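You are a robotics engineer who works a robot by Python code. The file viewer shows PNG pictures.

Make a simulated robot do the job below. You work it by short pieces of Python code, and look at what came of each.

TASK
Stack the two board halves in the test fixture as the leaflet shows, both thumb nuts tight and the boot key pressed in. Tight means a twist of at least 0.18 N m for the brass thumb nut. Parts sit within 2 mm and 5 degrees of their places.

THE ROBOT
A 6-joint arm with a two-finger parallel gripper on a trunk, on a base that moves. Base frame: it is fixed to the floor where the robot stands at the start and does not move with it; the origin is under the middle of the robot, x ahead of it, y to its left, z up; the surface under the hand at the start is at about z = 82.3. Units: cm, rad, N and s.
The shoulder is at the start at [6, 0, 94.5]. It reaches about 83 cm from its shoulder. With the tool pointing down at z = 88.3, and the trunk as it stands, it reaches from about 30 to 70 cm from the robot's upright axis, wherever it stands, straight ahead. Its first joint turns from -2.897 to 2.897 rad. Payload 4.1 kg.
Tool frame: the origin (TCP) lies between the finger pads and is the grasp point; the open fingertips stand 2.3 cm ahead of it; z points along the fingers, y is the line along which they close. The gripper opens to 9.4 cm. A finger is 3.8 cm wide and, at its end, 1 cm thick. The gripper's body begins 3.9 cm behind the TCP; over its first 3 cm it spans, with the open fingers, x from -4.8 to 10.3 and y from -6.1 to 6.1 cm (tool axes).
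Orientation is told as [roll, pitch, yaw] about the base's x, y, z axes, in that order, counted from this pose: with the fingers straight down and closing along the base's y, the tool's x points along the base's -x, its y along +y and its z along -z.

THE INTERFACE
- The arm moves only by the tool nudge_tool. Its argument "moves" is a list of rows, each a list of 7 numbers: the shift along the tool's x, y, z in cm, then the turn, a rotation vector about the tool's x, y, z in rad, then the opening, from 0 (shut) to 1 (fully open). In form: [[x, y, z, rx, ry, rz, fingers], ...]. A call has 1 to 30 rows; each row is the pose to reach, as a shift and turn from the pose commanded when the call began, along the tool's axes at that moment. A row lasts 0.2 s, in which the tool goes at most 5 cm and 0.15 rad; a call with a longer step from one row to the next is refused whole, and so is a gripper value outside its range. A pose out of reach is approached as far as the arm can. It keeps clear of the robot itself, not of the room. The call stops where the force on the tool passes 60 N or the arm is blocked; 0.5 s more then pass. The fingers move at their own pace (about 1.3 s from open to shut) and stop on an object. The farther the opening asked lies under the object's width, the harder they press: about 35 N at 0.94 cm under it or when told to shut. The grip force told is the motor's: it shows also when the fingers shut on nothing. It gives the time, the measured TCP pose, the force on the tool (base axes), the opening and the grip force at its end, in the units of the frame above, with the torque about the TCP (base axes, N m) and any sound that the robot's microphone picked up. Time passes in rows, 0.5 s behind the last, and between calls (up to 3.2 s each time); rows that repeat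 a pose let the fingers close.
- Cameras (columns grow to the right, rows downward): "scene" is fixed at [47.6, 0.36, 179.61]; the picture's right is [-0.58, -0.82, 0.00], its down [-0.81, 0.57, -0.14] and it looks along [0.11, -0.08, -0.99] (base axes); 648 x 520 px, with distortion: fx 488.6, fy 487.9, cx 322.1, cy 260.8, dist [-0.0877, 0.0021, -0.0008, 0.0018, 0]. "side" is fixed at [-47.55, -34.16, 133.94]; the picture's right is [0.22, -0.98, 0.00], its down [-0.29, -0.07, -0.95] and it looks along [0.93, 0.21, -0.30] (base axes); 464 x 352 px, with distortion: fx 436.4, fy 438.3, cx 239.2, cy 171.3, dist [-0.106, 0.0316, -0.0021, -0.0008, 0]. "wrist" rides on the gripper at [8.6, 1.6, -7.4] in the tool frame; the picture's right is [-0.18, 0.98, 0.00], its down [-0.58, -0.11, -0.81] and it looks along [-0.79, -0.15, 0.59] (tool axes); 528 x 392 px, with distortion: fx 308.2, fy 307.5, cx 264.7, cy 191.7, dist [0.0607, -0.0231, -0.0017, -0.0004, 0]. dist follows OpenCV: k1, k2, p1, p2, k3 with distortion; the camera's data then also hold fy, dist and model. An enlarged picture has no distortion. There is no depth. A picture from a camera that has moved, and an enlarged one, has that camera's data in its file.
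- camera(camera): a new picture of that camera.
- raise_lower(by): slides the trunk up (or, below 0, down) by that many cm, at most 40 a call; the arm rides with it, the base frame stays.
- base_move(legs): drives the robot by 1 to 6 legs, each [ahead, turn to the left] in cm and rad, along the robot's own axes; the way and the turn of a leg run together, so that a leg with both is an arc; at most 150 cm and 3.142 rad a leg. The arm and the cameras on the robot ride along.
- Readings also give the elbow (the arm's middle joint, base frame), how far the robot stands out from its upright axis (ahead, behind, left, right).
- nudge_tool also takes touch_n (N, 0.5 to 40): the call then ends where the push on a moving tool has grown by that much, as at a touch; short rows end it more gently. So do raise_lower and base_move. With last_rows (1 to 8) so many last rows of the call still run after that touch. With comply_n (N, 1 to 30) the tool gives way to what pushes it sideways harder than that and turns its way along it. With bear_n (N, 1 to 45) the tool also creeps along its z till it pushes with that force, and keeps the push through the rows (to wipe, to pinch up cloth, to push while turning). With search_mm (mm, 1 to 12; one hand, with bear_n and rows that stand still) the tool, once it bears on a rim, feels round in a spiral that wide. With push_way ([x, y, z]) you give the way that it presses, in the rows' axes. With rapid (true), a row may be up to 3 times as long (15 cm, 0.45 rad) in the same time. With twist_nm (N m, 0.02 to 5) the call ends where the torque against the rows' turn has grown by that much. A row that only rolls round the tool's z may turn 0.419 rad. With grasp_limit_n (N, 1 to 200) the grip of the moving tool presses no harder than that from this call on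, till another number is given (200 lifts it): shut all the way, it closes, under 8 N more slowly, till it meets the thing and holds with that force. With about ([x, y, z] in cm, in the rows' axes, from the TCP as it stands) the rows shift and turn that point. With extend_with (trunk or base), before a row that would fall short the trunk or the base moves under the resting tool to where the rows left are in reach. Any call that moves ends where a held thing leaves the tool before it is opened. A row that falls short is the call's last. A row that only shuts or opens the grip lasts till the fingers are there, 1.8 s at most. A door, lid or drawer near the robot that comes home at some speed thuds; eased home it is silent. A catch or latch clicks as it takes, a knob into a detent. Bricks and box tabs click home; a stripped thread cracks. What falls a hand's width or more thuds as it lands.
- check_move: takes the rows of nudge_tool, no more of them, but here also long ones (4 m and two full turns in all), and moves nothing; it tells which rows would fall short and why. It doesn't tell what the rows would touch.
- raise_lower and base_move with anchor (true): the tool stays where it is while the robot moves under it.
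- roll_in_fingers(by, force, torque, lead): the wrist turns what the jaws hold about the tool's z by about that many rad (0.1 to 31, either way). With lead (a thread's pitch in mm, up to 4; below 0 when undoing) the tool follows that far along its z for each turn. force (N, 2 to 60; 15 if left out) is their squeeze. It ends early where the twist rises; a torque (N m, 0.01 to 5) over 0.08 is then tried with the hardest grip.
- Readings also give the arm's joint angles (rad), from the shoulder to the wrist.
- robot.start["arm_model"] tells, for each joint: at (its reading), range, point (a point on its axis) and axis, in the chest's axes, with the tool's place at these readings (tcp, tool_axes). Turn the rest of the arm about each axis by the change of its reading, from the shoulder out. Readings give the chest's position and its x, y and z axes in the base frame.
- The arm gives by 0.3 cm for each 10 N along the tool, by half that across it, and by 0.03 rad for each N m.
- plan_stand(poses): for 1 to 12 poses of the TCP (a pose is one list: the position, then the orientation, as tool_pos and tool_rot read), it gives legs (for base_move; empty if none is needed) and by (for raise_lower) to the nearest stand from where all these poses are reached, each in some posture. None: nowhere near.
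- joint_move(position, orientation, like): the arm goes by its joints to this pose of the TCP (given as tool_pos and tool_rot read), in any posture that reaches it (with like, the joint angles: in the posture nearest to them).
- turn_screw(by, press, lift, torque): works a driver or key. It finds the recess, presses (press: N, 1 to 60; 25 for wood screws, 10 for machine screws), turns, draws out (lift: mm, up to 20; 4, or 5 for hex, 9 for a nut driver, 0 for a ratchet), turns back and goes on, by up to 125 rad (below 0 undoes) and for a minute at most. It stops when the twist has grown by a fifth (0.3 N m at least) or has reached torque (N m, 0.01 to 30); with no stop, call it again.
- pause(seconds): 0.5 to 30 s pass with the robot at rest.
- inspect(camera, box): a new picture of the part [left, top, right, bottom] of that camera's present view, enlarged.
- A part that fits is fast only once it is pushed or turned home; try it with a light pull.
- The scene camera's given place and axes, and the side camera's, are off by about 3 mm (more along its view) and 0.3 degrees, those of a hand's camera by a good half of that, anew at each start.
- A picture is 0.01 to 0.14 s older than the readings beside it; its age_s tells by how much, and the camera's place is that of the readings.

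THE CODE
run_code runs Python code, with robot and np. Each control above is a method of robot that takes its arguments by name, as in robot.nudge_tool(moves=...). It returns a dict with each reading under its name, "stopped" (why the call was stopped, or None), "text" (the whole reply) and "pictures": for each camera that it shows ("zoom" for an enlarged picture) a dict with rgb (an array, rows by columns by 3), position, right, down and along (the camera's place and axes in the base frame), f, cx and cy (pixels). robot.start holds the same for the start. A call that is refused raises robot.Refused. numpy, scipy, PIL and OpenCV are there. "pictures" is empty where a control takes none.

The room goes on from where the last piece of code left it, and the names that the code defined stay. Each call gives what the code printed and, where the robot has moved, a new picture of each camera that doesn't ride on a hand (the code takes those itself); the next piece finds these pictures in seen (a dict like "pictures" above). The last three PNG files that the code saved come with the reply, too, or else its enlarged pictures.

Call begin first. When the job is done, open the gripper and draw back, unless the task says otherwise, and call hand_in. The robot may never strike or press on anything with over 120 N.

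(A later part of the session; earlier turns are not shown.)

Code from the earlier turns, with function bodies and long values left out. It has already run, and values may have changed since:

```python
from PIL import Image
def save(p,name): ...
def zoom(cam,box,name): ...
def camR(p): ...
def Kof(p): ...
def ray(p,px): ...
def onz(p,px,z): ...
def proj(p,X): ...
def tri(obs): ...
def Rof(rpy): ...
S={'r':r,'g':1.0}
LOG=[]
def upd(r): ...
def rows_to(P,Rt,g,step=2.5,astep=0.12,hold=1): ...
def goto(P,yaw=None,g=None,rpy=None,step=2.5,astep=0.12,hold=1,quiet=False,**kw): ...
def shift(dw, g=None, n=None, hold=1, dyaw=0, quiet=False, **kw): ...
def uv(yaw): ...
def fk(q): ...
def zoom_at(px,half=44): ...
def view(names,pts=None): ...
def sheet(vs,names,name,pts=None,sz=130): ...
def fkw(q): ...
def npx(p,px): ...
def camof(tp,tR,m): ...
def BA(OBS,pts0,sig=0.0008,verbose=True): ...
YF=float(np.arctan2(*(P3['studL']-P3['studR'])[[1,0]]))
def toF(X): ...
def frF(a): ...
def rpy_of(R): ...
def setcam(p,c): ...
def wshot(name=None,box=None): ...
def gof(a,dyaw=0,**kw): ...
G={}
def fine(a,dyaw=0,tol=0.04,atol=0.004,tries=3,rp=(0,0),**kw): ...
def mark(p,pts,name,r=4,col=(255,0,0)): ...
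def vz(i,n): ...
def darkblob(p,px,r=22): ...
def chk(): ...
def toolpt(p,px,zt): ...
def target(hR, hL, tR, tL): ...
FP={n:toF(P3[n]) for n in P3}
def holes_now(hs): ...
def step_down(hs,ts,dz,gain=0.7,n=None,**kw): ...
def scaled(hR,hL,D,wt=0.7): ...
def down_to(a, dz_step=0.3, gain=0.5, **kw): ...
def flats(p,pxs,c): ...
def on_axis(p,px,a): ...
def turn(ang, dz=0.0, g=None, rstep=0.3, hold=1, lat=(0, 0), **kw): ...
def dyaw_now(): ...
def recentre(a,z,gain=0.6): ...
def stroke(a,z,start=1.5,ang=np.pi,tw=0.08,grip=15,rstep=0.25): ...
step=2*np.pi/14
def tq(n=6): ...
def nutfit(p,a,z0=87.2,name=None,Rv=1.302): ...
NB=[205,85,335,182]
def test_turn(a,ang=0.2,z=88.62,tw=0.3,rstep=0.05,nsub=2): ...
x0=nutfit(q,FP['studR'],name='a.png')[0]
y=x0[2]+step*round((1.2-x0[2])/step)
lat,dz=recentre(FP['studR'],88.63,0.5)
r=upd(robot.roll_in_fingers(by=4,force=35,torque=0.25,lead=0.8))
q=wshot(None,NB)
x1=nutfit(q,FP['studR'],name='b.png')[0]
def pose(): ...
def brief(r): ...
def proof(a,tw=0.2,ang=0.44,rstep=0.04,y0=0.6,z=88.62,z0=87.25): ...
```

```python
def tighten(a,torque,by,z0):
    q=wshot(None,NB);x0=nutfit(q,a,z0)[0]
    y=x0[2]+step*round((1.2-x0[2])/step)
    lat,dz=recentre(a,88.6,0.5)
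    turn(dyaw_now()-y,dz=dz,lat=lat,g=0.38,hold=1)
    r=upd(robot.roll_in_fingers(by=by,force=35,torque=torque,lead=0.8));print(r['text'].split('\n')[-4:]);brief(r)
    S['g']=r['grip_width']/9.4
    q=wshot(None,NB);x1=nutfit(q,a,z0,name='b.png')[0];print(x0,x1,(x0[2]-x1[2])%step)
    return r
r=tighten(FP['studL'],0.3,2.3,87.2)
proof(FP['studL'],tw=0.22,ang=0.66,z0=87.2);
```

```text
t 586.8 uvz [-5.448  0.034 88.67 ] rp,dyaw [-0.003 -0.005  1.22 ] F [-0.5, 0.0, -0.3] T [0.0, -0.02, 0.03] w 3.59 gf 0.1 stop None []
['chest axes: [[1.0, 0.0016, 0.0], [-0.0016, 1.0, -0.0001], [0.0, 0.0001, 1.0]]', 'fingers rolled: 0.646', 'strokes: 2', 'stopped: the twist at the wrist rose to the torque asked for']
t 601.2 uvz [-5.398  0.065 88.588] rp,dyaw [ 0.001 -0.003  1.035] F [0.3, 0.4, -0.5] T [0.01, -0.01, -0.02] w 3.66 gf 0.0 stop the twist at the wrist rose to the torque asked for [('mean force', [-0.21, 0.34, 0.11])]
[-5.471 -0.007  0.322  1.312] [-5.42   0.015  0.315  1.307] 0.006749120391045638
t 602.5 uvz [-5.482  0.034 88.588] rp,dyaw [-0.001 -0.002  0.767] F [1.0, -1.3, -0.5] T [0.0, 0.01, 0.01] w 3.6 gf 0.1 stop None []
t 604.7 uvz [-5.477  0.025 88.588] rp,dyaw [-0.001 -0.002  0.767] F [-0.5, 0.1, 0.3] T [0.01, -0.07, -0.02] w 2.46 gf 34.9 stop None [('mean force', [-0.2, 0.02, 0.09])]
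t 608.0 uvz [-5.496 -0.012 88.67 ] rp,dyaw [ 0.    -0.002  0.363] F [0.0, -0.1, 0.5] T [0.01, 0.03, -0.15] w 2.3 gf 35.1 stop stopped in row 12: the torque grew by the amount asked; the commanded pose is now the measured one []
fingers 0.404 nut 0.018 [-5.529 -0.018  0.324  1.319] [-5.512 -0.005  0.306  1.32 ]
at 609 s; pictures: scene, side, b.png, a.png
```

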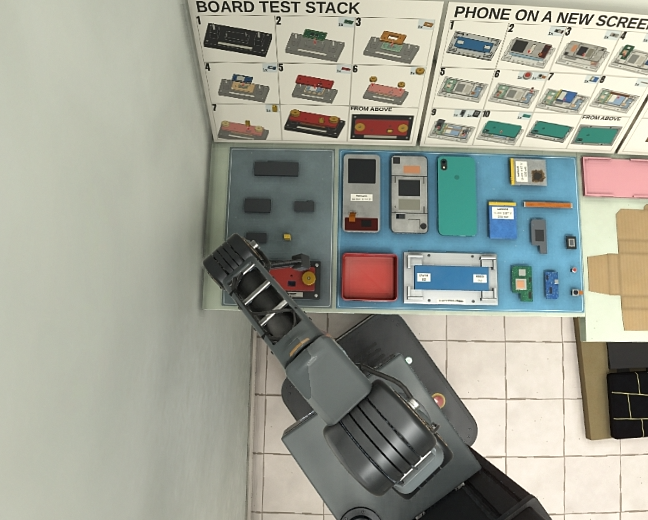

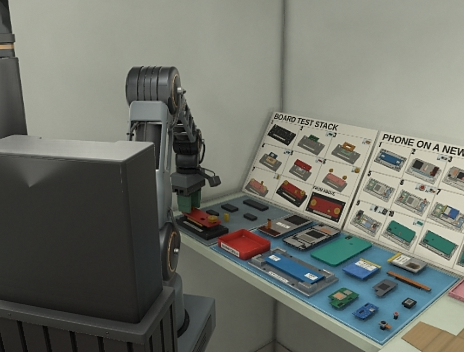

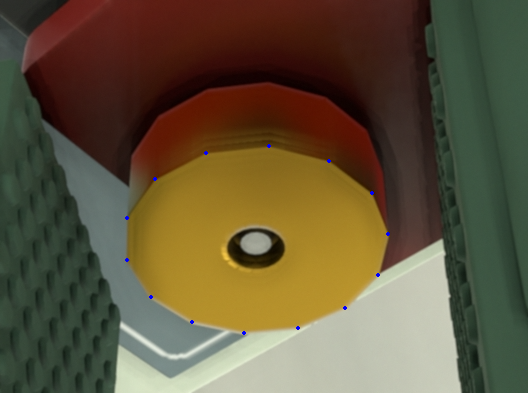

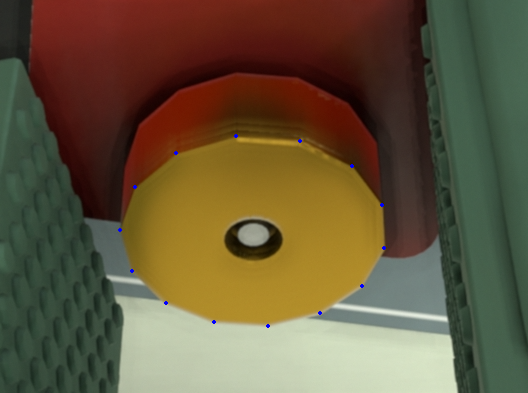

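```python
def profile(a,z0,n=12,da=0.05,lim=0.24):
    q=wshot(None,NB);x0=nutfit(q,a,z0)[0]
    y=x0[2]+step*round((0.8-x0[2])/step)
    lat,dz=recentre(a,88.6,0.5)
    turn(dyaw_now()-y,dz=dz,lat=lat,g=0.38,hold=1)
    shift([0,0,0],g=0,hold=7,grasp_limit_n=200)
    ph=nutfit(wshot(None,NB),a,z0)[0][2];y0=dyaw_now();tot=0
    for k in range(n):
        r=upd(robot.nudge_tool(moves=[[0,0,0,0,0,da,0]],twist_nm=0.33))
        p2=nutfit(wshot(None,NB),a,z0)[0][2];tot+=(ph-p2+step/2)%step-step/2;ph=p2
        print('t',r['time'],'fingers %.3f nut %.3f'%(y0-dyaw_now(),tot),'T',r['ft_torque'],'w',r['grip_width'],r['stopped'])
        if r['ft_torque'][2]>lim or r['stopped']: break
    shift([0,0,0],g=0.38,hold=3,quiet=True)
    p2=nutfit(wshot(None,NB),a,z0,name='a.png')[0][2];tot+=(ph-p2+step/2)%step-step/2;print('after',tot)
profile(FP['studL'],87.2)
```

```text
t 610.3 uvz [-5.478 -0.011 88.588] rp,dyaw [ 0.001 -0.002  0.76 ] F [0.4, -0.1, -0.5] T [-0.03, -0.03, 0.02] w 3.62 gf 0.0 stop None []
t 612.5 uvz [-5.478 -0.011 88.588] rp,dyaw [ 0.001 -0.002  0.76 ] F [0.0, 0.1, 0.0] T [0.01, -0.11, 0.01] w 2.49 gf 34.6 stop None [('mean force', [0.41, 0.03, 0.21])]
t 613.1 fingers 0.047 nut 0.030 T [0.01, -0.01, 0.21] w 2.49 None
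t 613.6 fingers 0.100 nut 0.034 T [-0.01, -0.03, 0.14] w 2.46 None
t 614.1 fingers 0.152 nut 0.033 T [0.0, -0.02, 0.14] w 2.45 None
t 614.6 fingers 0.199 nut 0.029 T [-0.01, -0.01, 0.09] w 2.45 None
t 615.1 fingers 0.252 nut 0.004 T [0.02, 0.0, 0.02] w 2.42 None
t 615.7 fingers 0.304 nut 0.033 T [0.02, 0.01, -0.05] w 2.38 None
t 616.2 fingers 0.353 nut 0.041 T [-0.01, 0.04, -0.01] w 2.33 None
t 616.7 fingers 0.392 nut 0.003 T [-0.04, -0.02, 0.19] w 2.31 None
t 617.2 fingers 0.436 nut 0.010 T [-0.01, -0.03, 0.35] w 2.31 None
after 0.03346739345803135
at 619 s; pictures: scene, side, a.png
```

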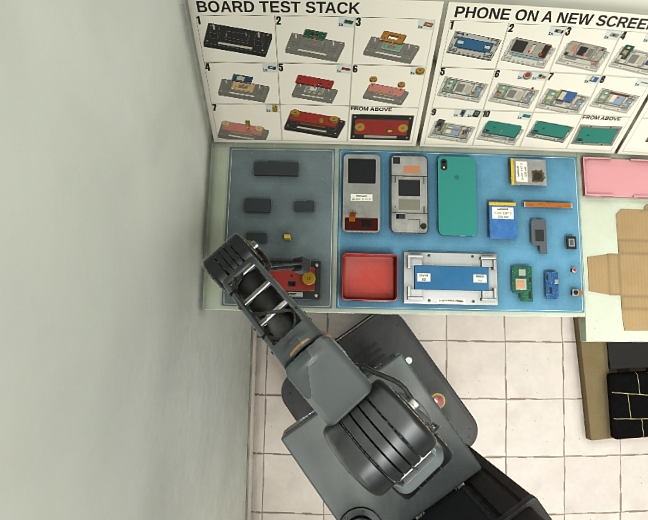

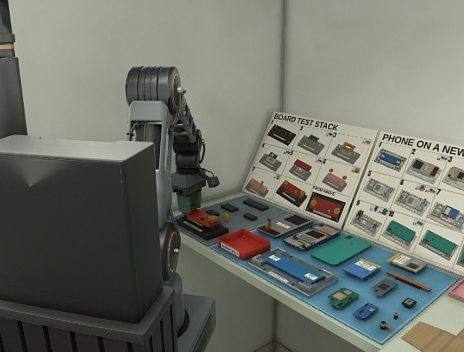

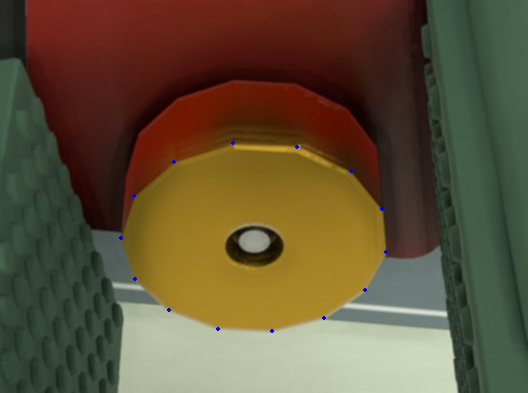

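```python
shift([0,0,3],g=0.4,hold=0)
gof([5.40,0,91.5],dyaw=0.8,hold=1)
gof([5.40,0,90.0],dyaw=0.8,hold=1,step=0.6)
down_to([5.40,0,88.65],dz_step=0.6,touch_n=4)
profile([5.40,0],87.25,n=20,da=0.04,lim=0.24)
```

```text
t 619.5 uvz [-5.433  0.041 91.522] rp,dyaw [-0.001 -0.     0.311] F [-0.9, 0.8, -0.1] T [-0.05, -0.03, -0.01] w 3.72 gf 0.2 stop None []
t 620.9 uvz [ 5.472 -0.233 91.482] rp,dyaw [-0.     0.002  0.799] F [-0.6, -1.5, 0.3] T [0.02, -0.02, -0.01] w 3.72 gf 0.0 stop None []
t 621.9 uvz [ 5.301  0.084 90.126] rp,dyaw [0.002 0.002 0.797] F [0.3, -0.3, 0.5] T [-0.01, -0.03, 0.01] w 3.72 gf 0.0 stop None []
t 626.1 uvz [ 5.461  0.099 88.591] rp,dyaw [0.001 0.002 0.795] F [-0.1, 0.2, -0.4] T [-0.01, 0.0, 0.01] w 3.72 gf 0.0 stop None []
t 627.0 uvz [ 5.376 -0.035 88.6  ] rp,dyaw [ 0.   -0.01  0.84] F [-0.3, 0.7, -0.9] T [0.0, 0.03, -0.05] w 3.52 gf 0.1 stop None []
t 629.4 uvz [ 5.37  -0.028 88.596] rp,dyaw [ 0.    -0.01   0.842] F [0.2, -0.5, 0.9] T [-0.04, 0.0, 0.08] w 2.32 gf 35.5 stop None [('mean force', [0.37, 0.11, -0.1])]
t 629.9 fingers 0.028 nut 0.028 T [-0.02, -0.07, 0.41] w 2.32 None
after 0.0410436424173371
at 631 s; pictures: scene, side, a.png
```

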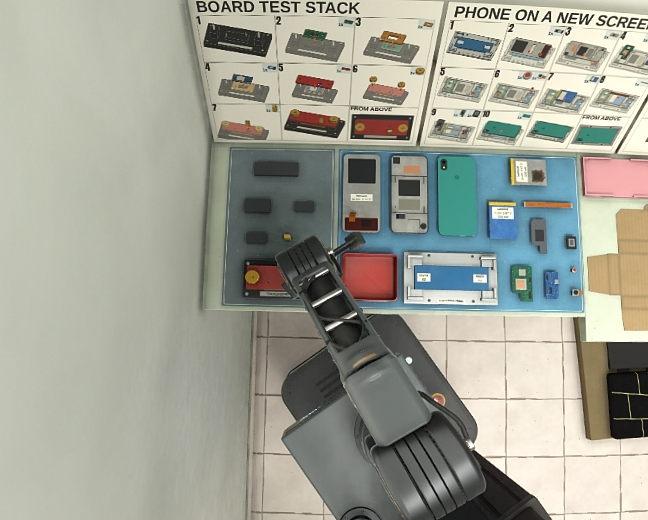

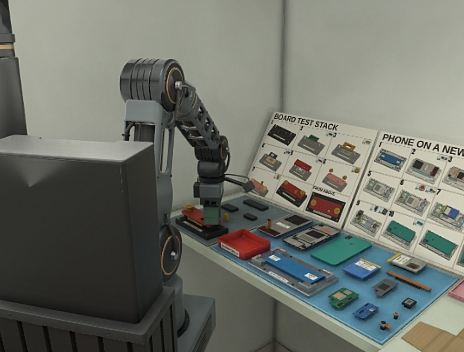

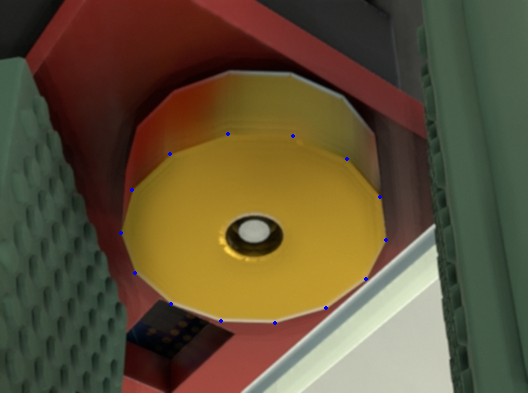

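```python
keys=set()
for l in LOG: keys|=set(l)
print(keys)
shift([0,0,3],g=0.6,hold=0)
gof([2.2,0.5,91.5],dyaw=0,g=0.7,hold=2)
w=wshot();c=proj(w,frF([2.2,-0.97,86]));print(c)
v1=wshot('a.png',[c[0]-60,max(0,c[1]-55),c[0]+60,max(0,c[1]-55)+89])
gof([2.2,-1.5,91.5],dyaw=-np.pi/2,hold=2)
w=wshot();c=proj(w,frF([2.2,-0.97,86]));print(c)
v2=wshot('b.png',[c[0]-60,max(0,c[1]-45),c[0]+60,max(0,c[1]-45)+89])
gof([0.7,6,91],dyaw=-np.pi/2,hold=2)
w=wshot();c=proj(w,frF([0.75,8.5,83.6]));print(c)
k2=wshot('c.png',[c[0]-44,c[1]-33,c[0]+44,c[1]+33])
```

```text
{'stopped in row 12', 'elbow', 'stopped in row 4', 'tool_rot', 'gripper_force', 'stopped in row 18', 'stopped in row 5', 'stopped', 'stands out', 'wrist_force', 'stopped in row 6', 'ft_torque', 'strokes', 'fingers rolled', 'mean force', 'stopped in row 3', 'chest axes', 'robot x, y, heading', 'chest position', "joints allow a turn about the tool's z of", 'stopped in row 9', 'grip_width', 'time', 'tool_pos', 'stopped in row 7', 'joint angles', 'stopped in row 13', 'trunk travel left (down, up)'}
t 632.2 uvz [ 5.299 -0.081 91.596] rp,dyaw [ 0.003 -0.003  0.8  ] F [0.2, 0.0, -0.6] T [-0.01, 0.0, -0.01] w 5.63 gf 0.0 stop None []
t 634.2 uvz [ 2.278  0.565 91.601] rp,dyaw [-0.005  0.    -0.006] F [-0.4, 0.0, 0.5] T [0.01, 0.01, 0.02] w 6.52 gf 0.1 stop None [('mean force', [0.21, 0.08, 0.04])]
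[299.965  78.289]
t 637.6 uvz [ 2.238 -1.465 91.516] rp,dyaw [-0.002  0.    -1.566] F [-0.8, 0.4, 0.6] T [0.0, 0.01, 0.0] w 6.52 gf 0.0 stop None [('mean force', [0.09, 0.13, 0.1])]
[270.021  92.054]
t 638.9 uvz [ 0.831  6.046 90.876] rp,dyaw [ 0.007  0.002 -1.574] F [-0.1, 0.2, -0.2] T [-0.01, -0.03, -0.05] w 6.52 gf 0.0 stop None [('mean force', [0.72, 0.03, -0.3])]
[275.414 102.162]
at 639 s; pictures: scene, side, a.png, b.png, c.png
```

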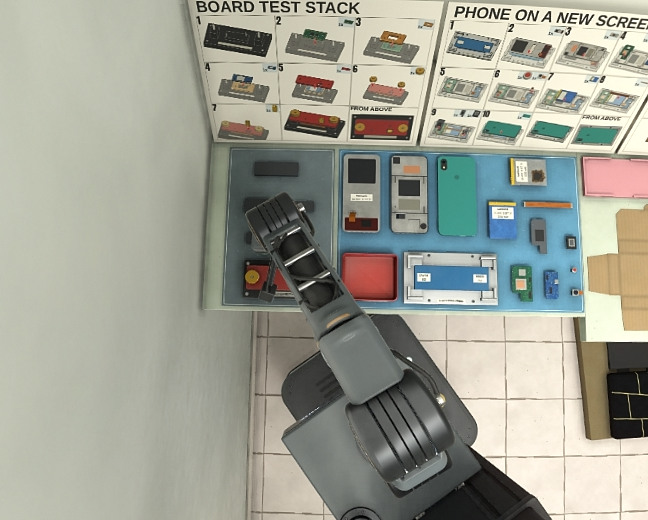

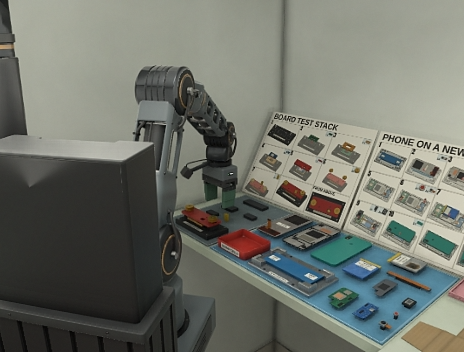

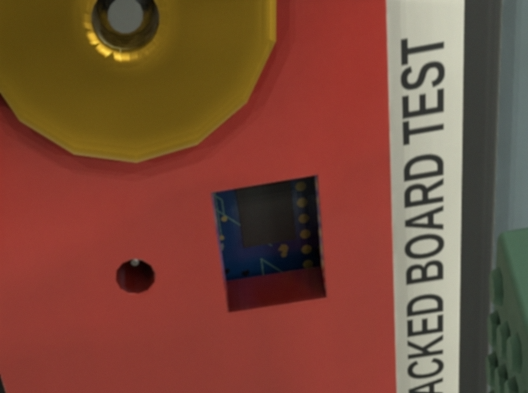

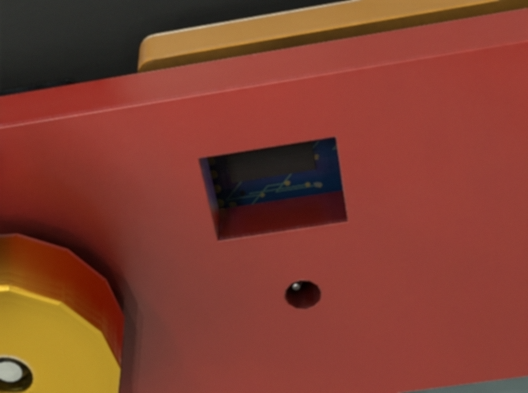

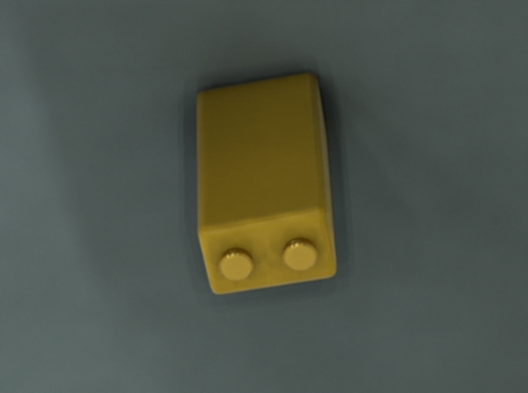

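```python
for n,a,b in [('WFR',(318,175),(198,158)),('WFL',(327,296),(336,137)),('WBL',(229,311),(347,222)),('WBR',(211,192),(218,240)),('WpH',(135.5,275),(303,294)),('Wpin',(135,262),(296,286)),('Wstud',(126,14),(9,371)),('WsBL',(243,248),(315,169))]:
    X,e=tri([(v1,a),(v2,b)]);G[n]=toF(X);print(n,G[n],e)
WC=np.mean([G[n] for n in('WFR','WFL','WBL','WBR')],0);print('window',WC)
print('socket L edge',toF(onz(v1,(243,248),85.2)),toF(onz(v1,(294,241),85.2)))
gof([3.5,8.5,90.5],dyaw=0,hold=2)
w=wshot();c=proj(w,frF([0.75,8.5,83.6]));print(c)
k3=wshot('c.png',[c[0]-44,c[1]-33,c[0]+44,c[1]+33])
```

```text
WFR [ 2.834 -1.551 85.945] [array([ 0.1, -0.1]), array([0.1, 0.1])]
WFL [ 1.322 -1.539 85.931] [array([-0.4,  0.6]), array([-0.5, -0.5])]
WBL [ 1.334 -0.433 85.94 ] [array([-0.4,  0.6]), array([-0.5, -0.5])]
WBR [ 2.834 -0.433 85.924] [array([-0.1,  0.2]), array([-0.1, -0.1])]
WpH [ 1.98   0.528 85.914] [array([-0.3,  0.5]), array([-0.3, -0.4])]
Wpin [ 2.055  0.516 85.773] [array([ 0.1, -0.1]), array([0.1, 0.1])]
Wstud [ 5.383  0.006 87.159] [array([-0.7,  1.2]), array([-0.7, -0.6])]
WsBL [ 1.637 -0.674 85.218] [array([ 0.5, -0.7]), array([0.5, 0.6])]
window [ 2.081 -0.989 85.935]
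socket L edge [ 1.617 -0.667 85.2  ] [ 1.598 -1.25  85.2  ]
t 642.2 uvz [ 3.457  8.437 90.507] rp,dyaw [ 0.005  0.006 -0.003] F [0.1, 0.1, 1.0] T [-0.03, 0.0, -0.02] w 6.52 gf 0.0 stop None [('mean force', [0.05, -0.04, 0.26])]
[274.078 110.614]
at 642 s; pictures: scene, side, c.png
```

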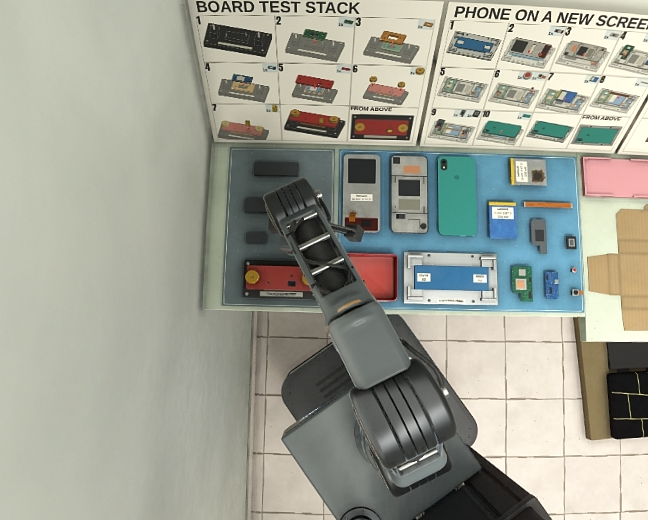

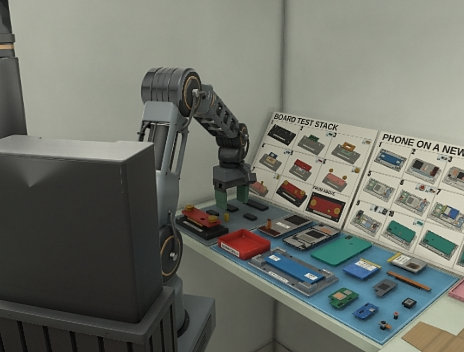

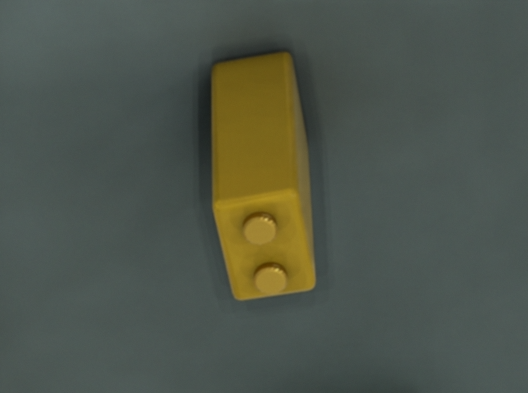

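```python
for n,a,b in [('KdR',(236,266),(259.5,230)),('KdL',(300,255),(270.5,280))]:
    X,e=tri([(k2,a),(k3,b)]);G[n]=toF(X);print(n,G[n],e)
KC=(G['KdR']+G['KdL'])/2;d=G['KdR']-G['KdL'];print(KC,np.arctan2(d[1],d[0]))
E=[toF(onz(k2,px,84.5)) for px in [(199,231),(326,208),(338,276),(215,295)]];print(np.array(E),np.mean(E,0))
gof([KC[0]-0.6,KC[1],88],dyaw=0,g=0.22,hold=3)
gof([KC[0]-0.6,KC[1],87.3],dyaw=0,hold=1)
down_to([KC[0]-0.6,KC[1],85.9],dz_step=0.5,touch_n=3)
k4=wshot('a.png',[205,85,335,182])
r=shift([0,0,0],g=0,hold=7,grasp_limit_n=200)
zg=pose()[0][2]
k5=wshot('b.png',[205,85,335,182])
```

```text
KdR [ 1.083  8.527 84.486] [array([-1.8, -2.3]), array([-1.7,  2.4])]
KdL [ 0.475  8.522 84.481] [array([-1.6, -2.1]), array([-1.5,  2.1])]
[ 0.779  8.524 84.483] 0.008742766957398384
[[ 1.333  8.082 84.5  ]
 [ 0.152  8.051 84.5  ]
 [ 0.146  8.847 84.5  ]
 [ 1.325  8.848 84.5  ]] [ 0.739  8.457 84.5  ]
t 643.3 uvz [ 0.055  8.48  88.1  ] rp,dyaw [-0.003  0.     0.007] F [0.7, 0.2, -1.0] T [0.0, 0.01, 0.03] w 2.04 gf 0.1 stop None [('mean force', [0.04, 0.3, -0.25])]
t 644.1 uvz [ 0.212  8.509 87.289] rp,dyaw [-0.003 -0.002 -0.004] F [-0.9, -0.2, -0.2] T [0.06, -0.03, 0.03] w 2.04 gf 0.2 stop None []
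t 646.9 uvz [ 0.077  8.614 85.919] rp,dyaw [-0.005 -0.001 -0.002] F [0.1, -0.7, -0.4] T [0.02, -0.03, 0.01] w 2.04 gf 0.0 stop None []
t 649.1 uvz [ 0.077  8.614 85.919] rp,dyaw [-0.005 -0.001 -0.002] F [-0.1, 0.4, -0.6] T [-0.03, 0.03, -0.01] w 0.67 gf 35.2 stop None [('mean force', [-0.24, 0.06, 0.05])]
at 649 s; pictures: scene, side, a.png, b.png
```

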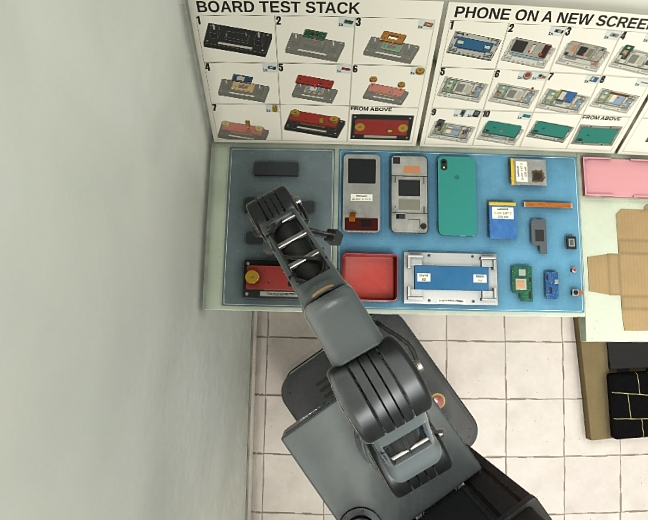

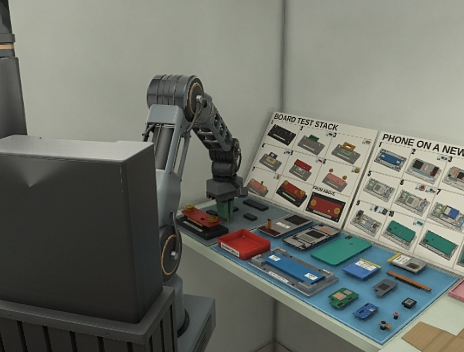

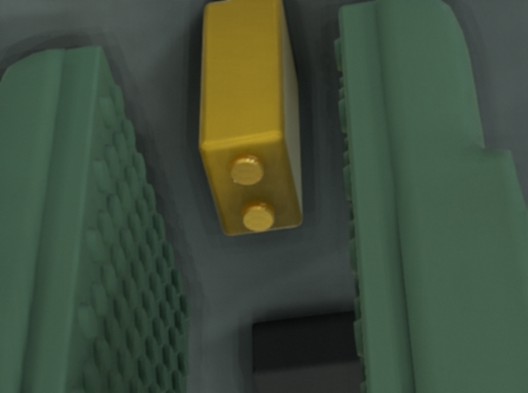

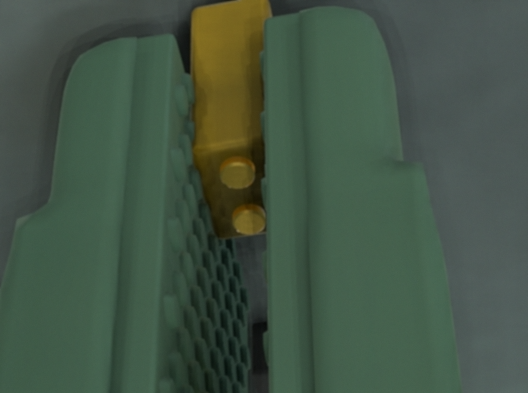

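```python
zb=zg-82.3
print('dots',toolpt(k5,(237,173.5),zg-84.55),toolpt(k5,(249,220),zg-84.55),'bottom edge',toolpt(k5,(197,7),zb),toolpt(k5,(245,1),zb),'top edge',toolpt(k5,(197,151),zg-84.47),toolpt(k5,(222,238),zg-84.47))
shift([0,0,1],n=3,hold=0)
shift([0,0,5],hold=0)
KT=np.array([2.12,-0.975])
gof([KT[0]-0.66,KT[1],92.0],dyaw=0,hold=1)
gof([KT[0]-0.66,KT[1],91.0],dyaw=0,hold=2,step=0.5)
KB=[205,30,335,150]
k6=wshot('a.png',KB)
zoom('side',[175,185,235,231],'b.png');
```

```text
dots [0.951 0.007 1.369] [0.347 0.01  1.369] bottom edge [ 1.236 -0.362  3.619] [1.215 0.132 3.619] top edge [ 1.216 -0.317  1.449] [ 0.079 -0.311  1.449]
t 650.1 uvz [ 0.118  8.549 86.932] rp,dyaw [-0.004 -0.    -0.002] F [0.1, -0.1, -1.3] T [0.01, -0.01, 0.03] w 0.67 gf 34.6 stop None []
t 651.1 uvz [ 0.24   8.537 91.961] rp,dyaw [-0.004 -0.    -0.003] F [0.6, 0.5, -0.4] T [-0.01, -0.01, 0.01] w 0.67 gf 34.9 stop None []
t 652.4 uvz [ 1.297 -0.977 91.96 ] rp,dyaw [ 0.003 -0.001 -0.001] F [0.3, 0.6, -0.1] T [0.01, 0.01, 0.03] w 0.67 gf 34.9 stop None []
t 653.4 uvz [ 1.45  -0.938 90.944] rp,dyaw [ 0.003 -0.001 -0.002] F [0.4, -0.4, -0.1] T [0.02, 0.01, 0.02] w 0.67 gf 35.2 stop None [('mean force', [-0.54, 0.14, -0.43])]
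at 653 s; pictures: scene, side, a.png, b.png
```

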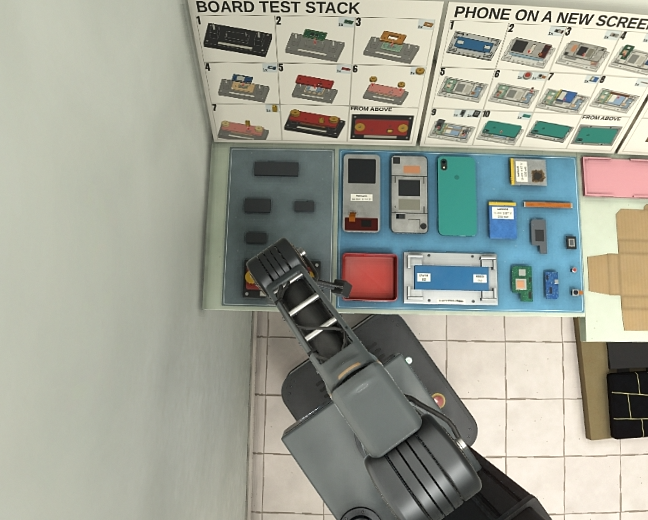

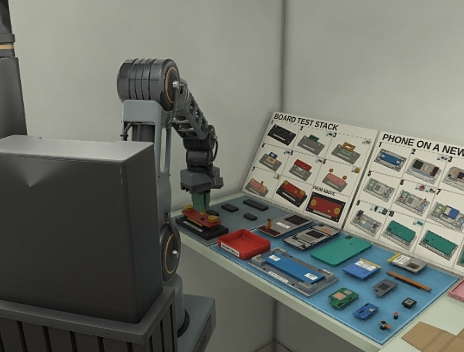

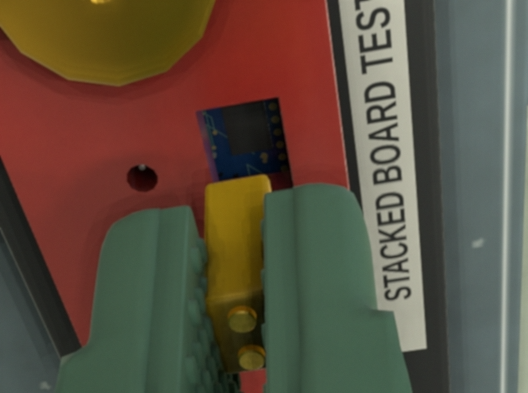

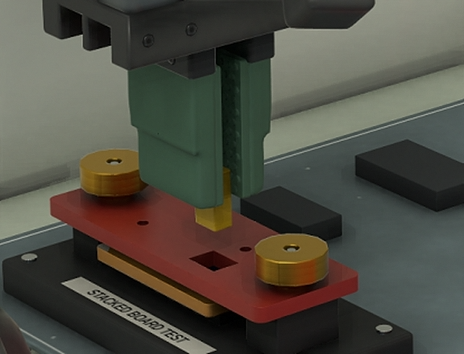

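```python
print(toF(onz(k6,(279,97),85.94)),toF(onz(k6,(196,111),85.94)),toF(onz(k6,(142,167),85.78)))
hs=[np.array([0.645,0.01,3.62])];ts=[KT]
for dz in (-0.5,-0.4,-0.3): step_down(hs,ts,dz,gain=0.4)
print(holes_now(hs))
k7=wshot('a.png',[215,50,315,124])
```

```text
[ 2.841 -1.523 85.94 ] [ 2.851 -0.419 85.94 ] [ 2.068  0.541 85.78 ]
z 90.514 err [array([-0.039,  0.031])] F [0.1, 0.3, -0.2] None
z 90.028 err [array([0.057, 0.022])] F [-0.7, -0.2, -0.1] None
z 89.847 err [array([-0.109,  0.022])] F [0.3, -0.5, 0.3] None
[array([ 2.011, -0.953, 86.226])]
at 656 s; pictures: scene, side, a.png
```

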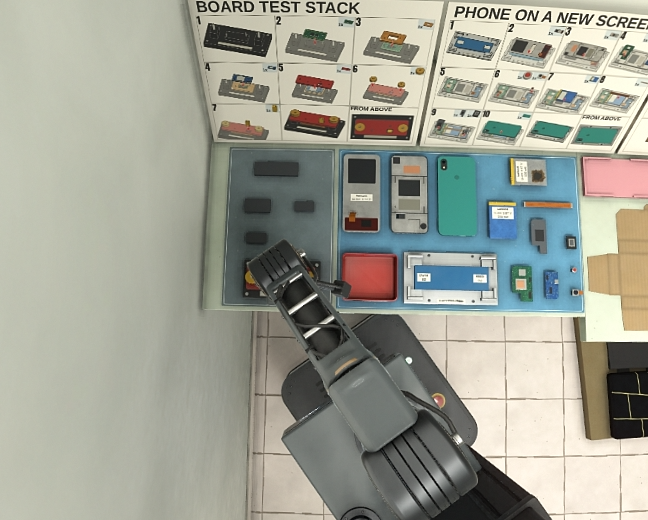

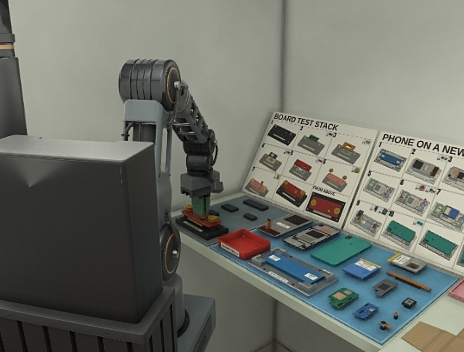

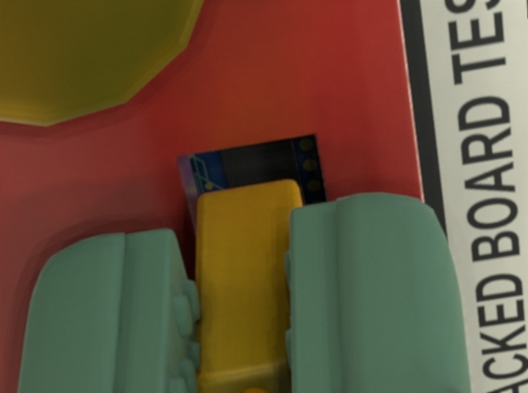

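```python
print(toF(onz(k7,(316,134),85.94)),toF(onz(k7,(177,156),85.94)))
ts=[np.array([2.13,-0.965])]
for k in range(4):
    r=step_down(hs,ts,-0.18,gain=0.35,n=4,touch_n=3)
    if r['stopped']: break
print(holes_now(hs))
k8=wshot('a.png',[215,50,315,124])
```

```text
[ 2.767 -1.508 85.94 ] [ 2.778 -0.402 85.94 ]
z 89.525 err [array([0.055, 0.004])] F [0.3, -0.4, -0.1] None
z 89.465 err [array([-0.013, -0.024])] F [-0.1, 0.0, 0.8] None
z 89.22 err [array([ 0.107, -0.066])] F [0.5, 0.6, 0.4] None
z 89.12 err [array([ 0.091, -0.044])] F [0.4, -0.1, 0.3] None
[array([ 2.221, -1.009, 85.499])]
at 661 s; pictures: scene, side, a.png
```

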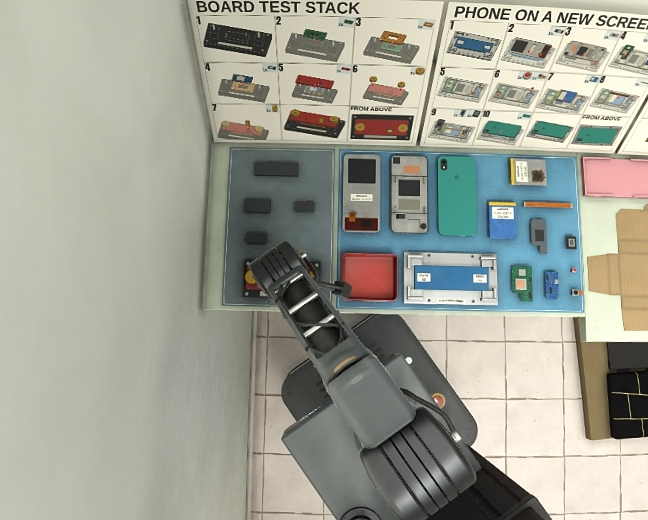

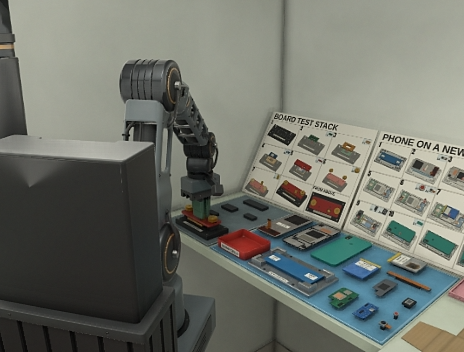

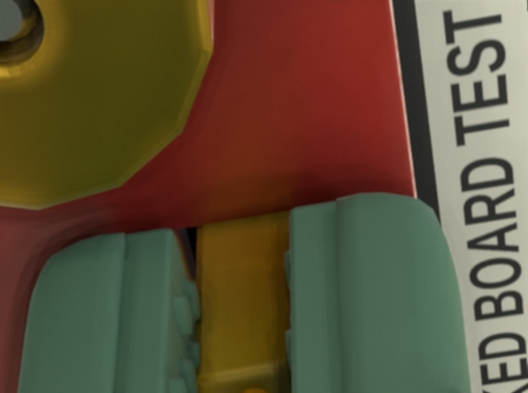

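```python
print(toF(onz(k8,(175,230),85.94)),toF(onz(k8,(280,212),85.94)))
for k in range(4):
    r=step_down(hs,ts,-0.13,gain=0.35 if k==0 else 0.2,n=4,touch_n=3)
    if r['stopped']: break
print(holes_now(hs));print(r['text'])
k8=wshot('a.png',[215,60,315,134])
zoom('side',[175,185,235,231],'b.png');
```

```text
[ 2.835 -0.43  85.94 ] [ 2.843 -1.251 85.94 ]
z 88.953 err [array([-0.038,  0.01 ])] F [-0.8, 0.4, -0.4] None
z 88.828 err [array([ 0.001, -0.041])] F [-1.1, -0.3, 1.2] None
t 664.5 uvz [ 1.456 -0.943 88.824] rp,dyaw [ 0.003 -0.    -0.002] F [0.2, -0.2, 1.1] T [0.02, -0.01, -0.02] w 0.67 gf 35.3 stop stopped in row 5: the force on the tool changed by as much as was asked; the commanded pose now lies on the row's line, as far along as the tool got []
z 88.824 err [array([-0.031, -0.002])] F [0.2, -0.2, 1.1] stopped in row 5: the force on the tool changed by as much as was asked; the commanded pose now lies on the row's line, as far along as the tool got
[array([ 2.099, -0.967, 85.203])]
time: 664.5
tool_pos: [58.11, 0.26, 88.81]
tool_rot: [0.005, -0.002, 0.937]
wrist_force: [0.2, -0.2, 1.1]
ft_torque: [0.02, -0.01, -0.02]
grip_width: 0.67
gripper_force: 35.3
joint angles: [-0.005, 0.133, 0.0, 2.121, 0.003, 0.89, -0.932]
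elbow: [29.67, 0.24, 124.84]
joints allow a turn about the tool's z of: [3.84, -2.094]
trunk travel left (down, up): [-37.5, 21.5]
robot x, y, heading: [16.54, -0.16, 0.003]
stands out: [47.6, 25.9, 28.2, 26.8]
chest position: [15.96, 0.01, 94.51]
chest axes: [[1.0, 0.0016, 0.0], [-0.0016, 1.0, 0.0], [0.0, 0.0, 1.0]]
stopped in row 5: the force on the tool changed by as much as was asked; the commanded pose now lies on the row's line, as far along as the tool got
at 664 s; pictures: scene, side, a.png, b.png
```

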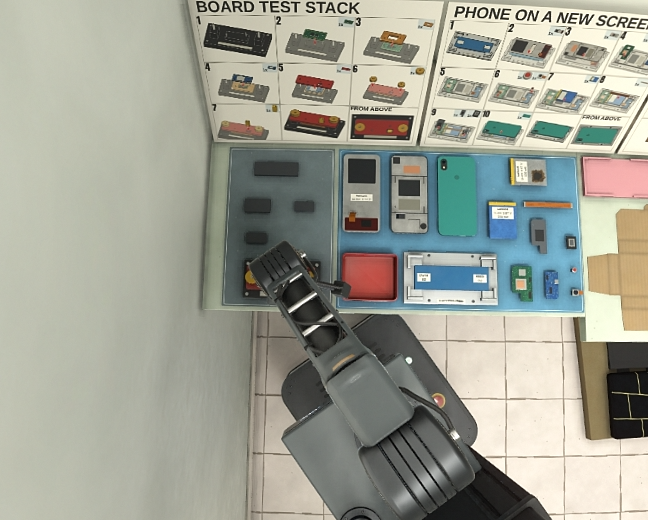

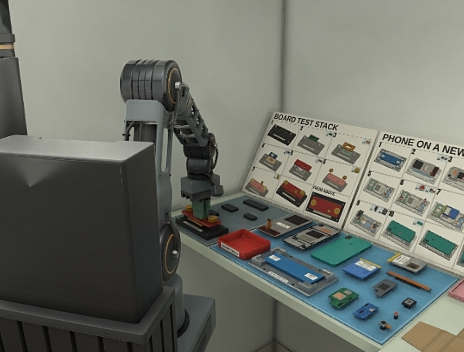

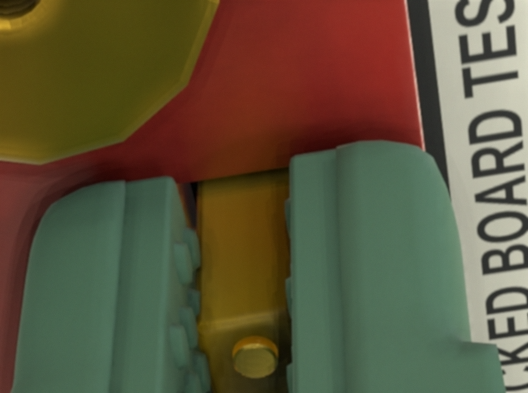

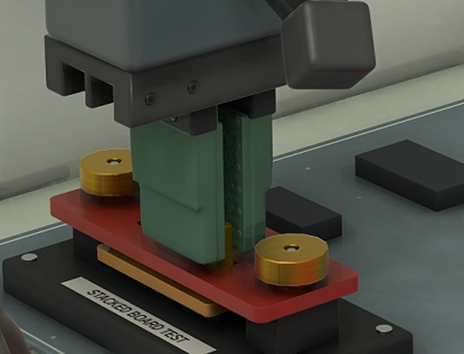

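```python
def extra(r): return [l for l in r['text'].split('\n') if not any(l.startswith(k) for k in('time','tool_','wrist_force','ft_torque','grip','joint','elbow','trunk','robot x','stands','chest'))]
for k in range(6):
    r=shift([0,0,-0.08],n=2,hold=2,quiet=True)
    print(round(pose()[0][2],3),r['wrist_force'],r['ft_torque'],extra(r))
    if r['wrist_force'][2]>14 or any('click' in l for l in extra(r)): break
k9=wshot('a.png',[215,60,315,134])
```

```text
88.842 [-0.8, -0.4, 2.4] [-0.01, 0.03, 0.03] ['mean force: [-0.62, -0.21, 2.69]']
88.846 [-1.2, -0.8, 6.1] [0.0, 0.01, -0.01] ['mean force: [-0.46, -0.46, 5.24]']
88.836 [-0.3, -0.2, 4.7] [-0.01, 0.03, 0.0] ['mean force: [-0.46, -0.06, 5.03]']
88.85 [0.1, -0.8, 8.1] [-0.05, 0.01, 0.02] ['mean force: [-1.19, -0.19, 7.38]']
88.859 [-1.4, -0.9, 10.3] [-0.05, 0.05, -0.04] ['mean force: [-1.62, -0.37, 10.21]']
88.859 [-1.4, -0.2, 9.8] [-0.05, 0.02, 0.03] ['mean force: [-0.83, -0.14, 9.86]']
at 670 s; pictures: scene, side, a.png
```

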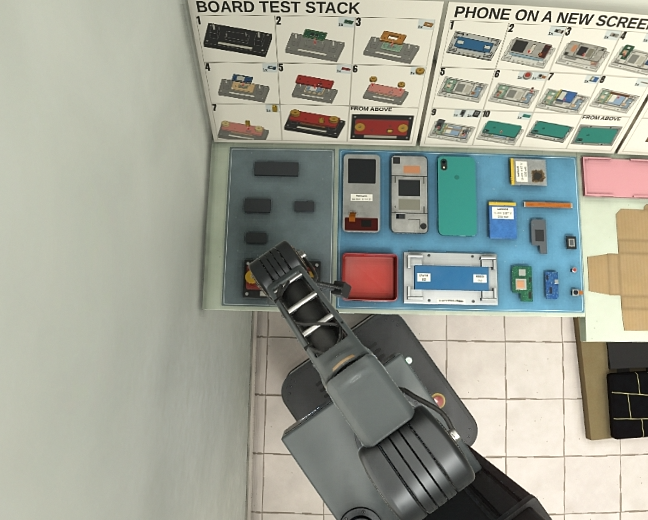

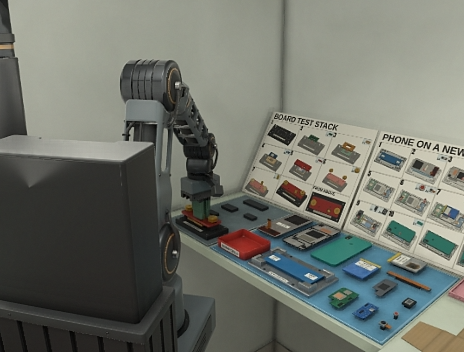

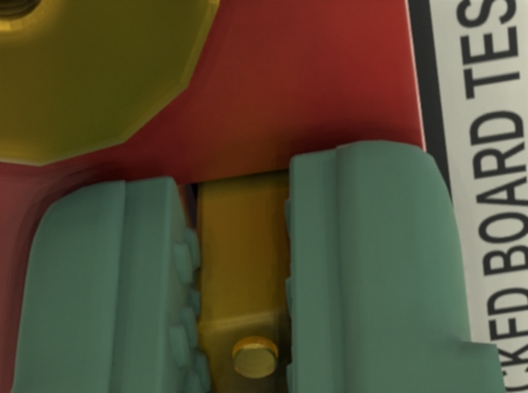

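```python
for k in range(6):
    r=shift([0,0,-0.08],n=2,hold=2,quiet=True)
    print(round(pose()[0][2],3),r['wrist_force'],r['ft_torque'],extra(r))
    if r['mean force'][2]>19 or len(extra(r))>1: break
k9=wshot('a.png',[215,60,315,134])
```

```text
88.835 [-1.8, 0.2, 12.9] [-0.06, 0.07, -0.02] ['mean force: [-1.6, 0.0, 12.57]']
88.843 [-2.6, 0.5, 14.6] [-0.03, 0.05, -0.02] ['mean force: [-2.11, 0.22, 14.61]']
88.741 [-2.1, 0.6, 17.7] [-0.04, 0.08, -0.04] ['mean force: [-2.47, 0.34, 17.22]']
88.745 [-3.6, 0.0, 18.7] [-0.08, 0.05, -0.08] ['mean force: [-2.48, 0.25, 19.32]']
at 673 s; pictures: scene, side, a.png
```

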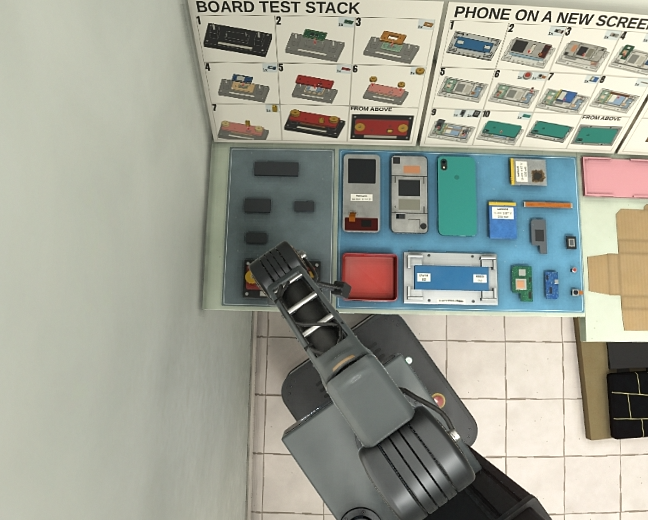

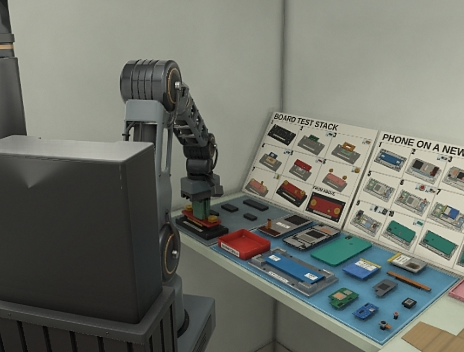

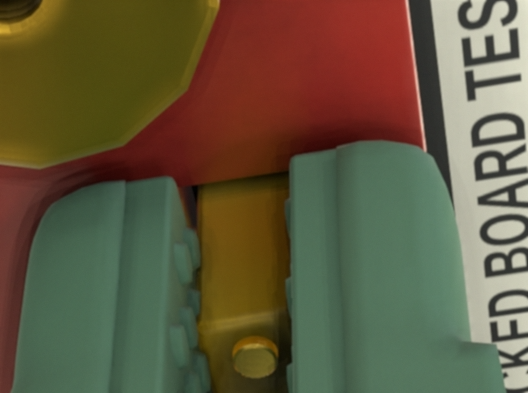

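```python
r=shift([0,0,0.4],n=4,hold=2,quiet=True);print(round(pose()[0][2],3),extra(r))
for k in range(10):
    r=shift([0,0,0.06],n=2,hold=3,quiet=True)
    print(round(pose()[0][2],3),r['wrist_force'],extra(r))
    if r['mean force'][2]<-2.0 or pose()[0][2]>89.05: break
k9=wshot('a.png',[215,60,315,134])
```

```text
88.779 ['mean force: [-0.79, -0.05, 9.34]']
88.789 [-1.0, 0.8, 9.5] ['mean force: [-1.03, 0.27, 9.61]']
88.77 [-2.0, -0.6, 6.9] ['mean force: [-0.96, 0.14, 7.35]']
88.78 [-0.8, -0.4, 6.1] ['mean force: [-1.23, -0.31, 7.53]']
88.796 [-0.9, 0.7, 5.0] ['mean force: [-0.45, 0.1, 5.35]']
88.792 [0.1, -0.6, 3.2] ['mean force: [-0.4, -0.13, 2.77]']
88.784 [-0.2, -0.5, 0.2] ['mean force: [0.18, -0.03, 0.63]']
88.784 [0.3, -0.1, 0.4] ['mean force: [-0.09, -0.05, -0.07]']
88.852 [0.1, -0.2, -1.1] ['mean force: [-0.05, 0.02, -1.05]']
88.852 [1.5, -0.3, -3.4] ['mean force: [-0.17, -0.04, -2.54]']
at 685 s; pictures: scene, side, a.png
```

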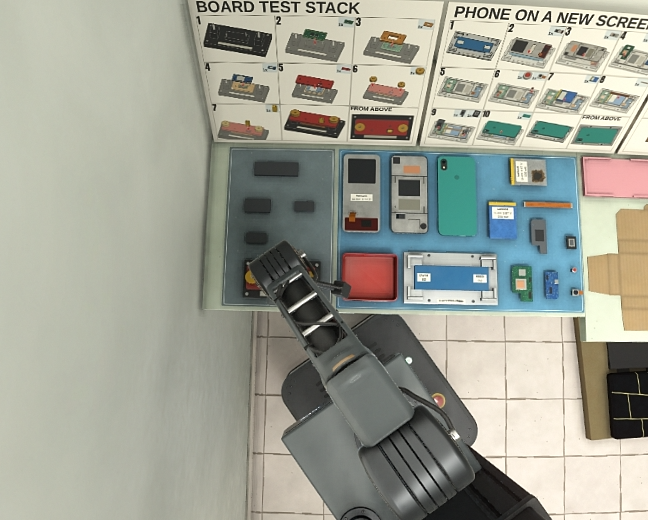

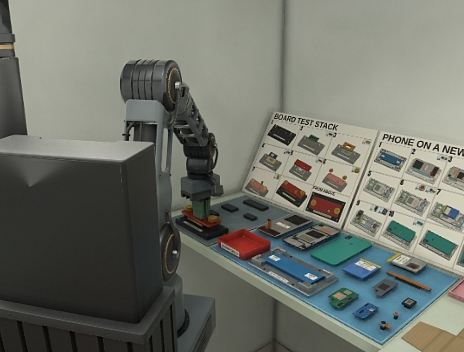

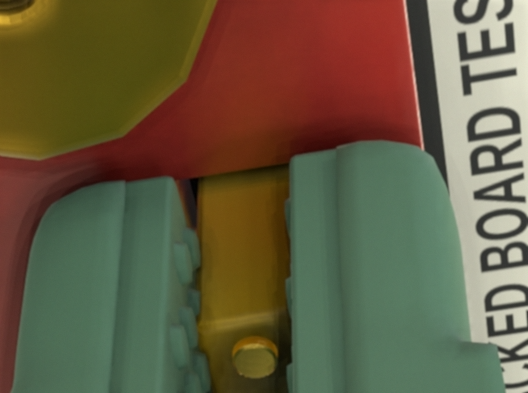

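```python
r=upd(robot.pause(seconds=3));print(round(pose()[0][2],3),extra(r))
ka=wshot(None,[215,60,315,134])
for k in range(10):
    r=shift([0,0,-0.12],n=2,hold=2,quiet=True)
    print(round(pose()[0][2],3),extra(r))
    if r['mean force'][2]>16: break
kb=wshot(None,[215,60,315,134])
for k in range(10):
    f=r['mean force'][2]
    if f<2.5: break
    r=shift([0,0,min(0.25,max(0.05,(f-1.5)*0.025))],n=2,hold=2,quiet=True)
    print(round(pose()[0][2],3),extra(r))
kc_=wshot(None,[215,60,315,134])
Image.fromarray(np.hstack([p['rgb'][100:393,120:400] for p in (k8,k9,ka,kb,kc_)])).save('a.png')
```

```text
88.852 ['mean force: [0.06, -0.11, -2.8]']
88.856 ['mean force: [-0.32, -0.6, 0.06]']
88.798 ['mean force: [0.14, -0.26, 1.87]']
88.85 ['mean force: [0.67, 0.72, 5.4]']
88.782 ['mean force: [-0.61, 0.19, 7.73]']
88.795 ['mean force: [-1.25, -0.75, 13.09]']
88.803 ['mean force: [-1.18, -0.1, 15.39]']
88.777 ['mean force: [-2.26, -0.37, 17.2]']
88.755 ['mean force: [-1.34, -0.08, 12.56]']
88.708 ['mean force: [0.07, -0.25, 5.38]']
88.772 ['mean force: [-0.22, -0.05, 3.89]']
88.699 ['mean force: [0.05, -0.31, 3.12]']
88.767 ['mean force: [-0.24, 0.29, 0.49]']
at 698 s; pictures: scene, side, a.png
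```

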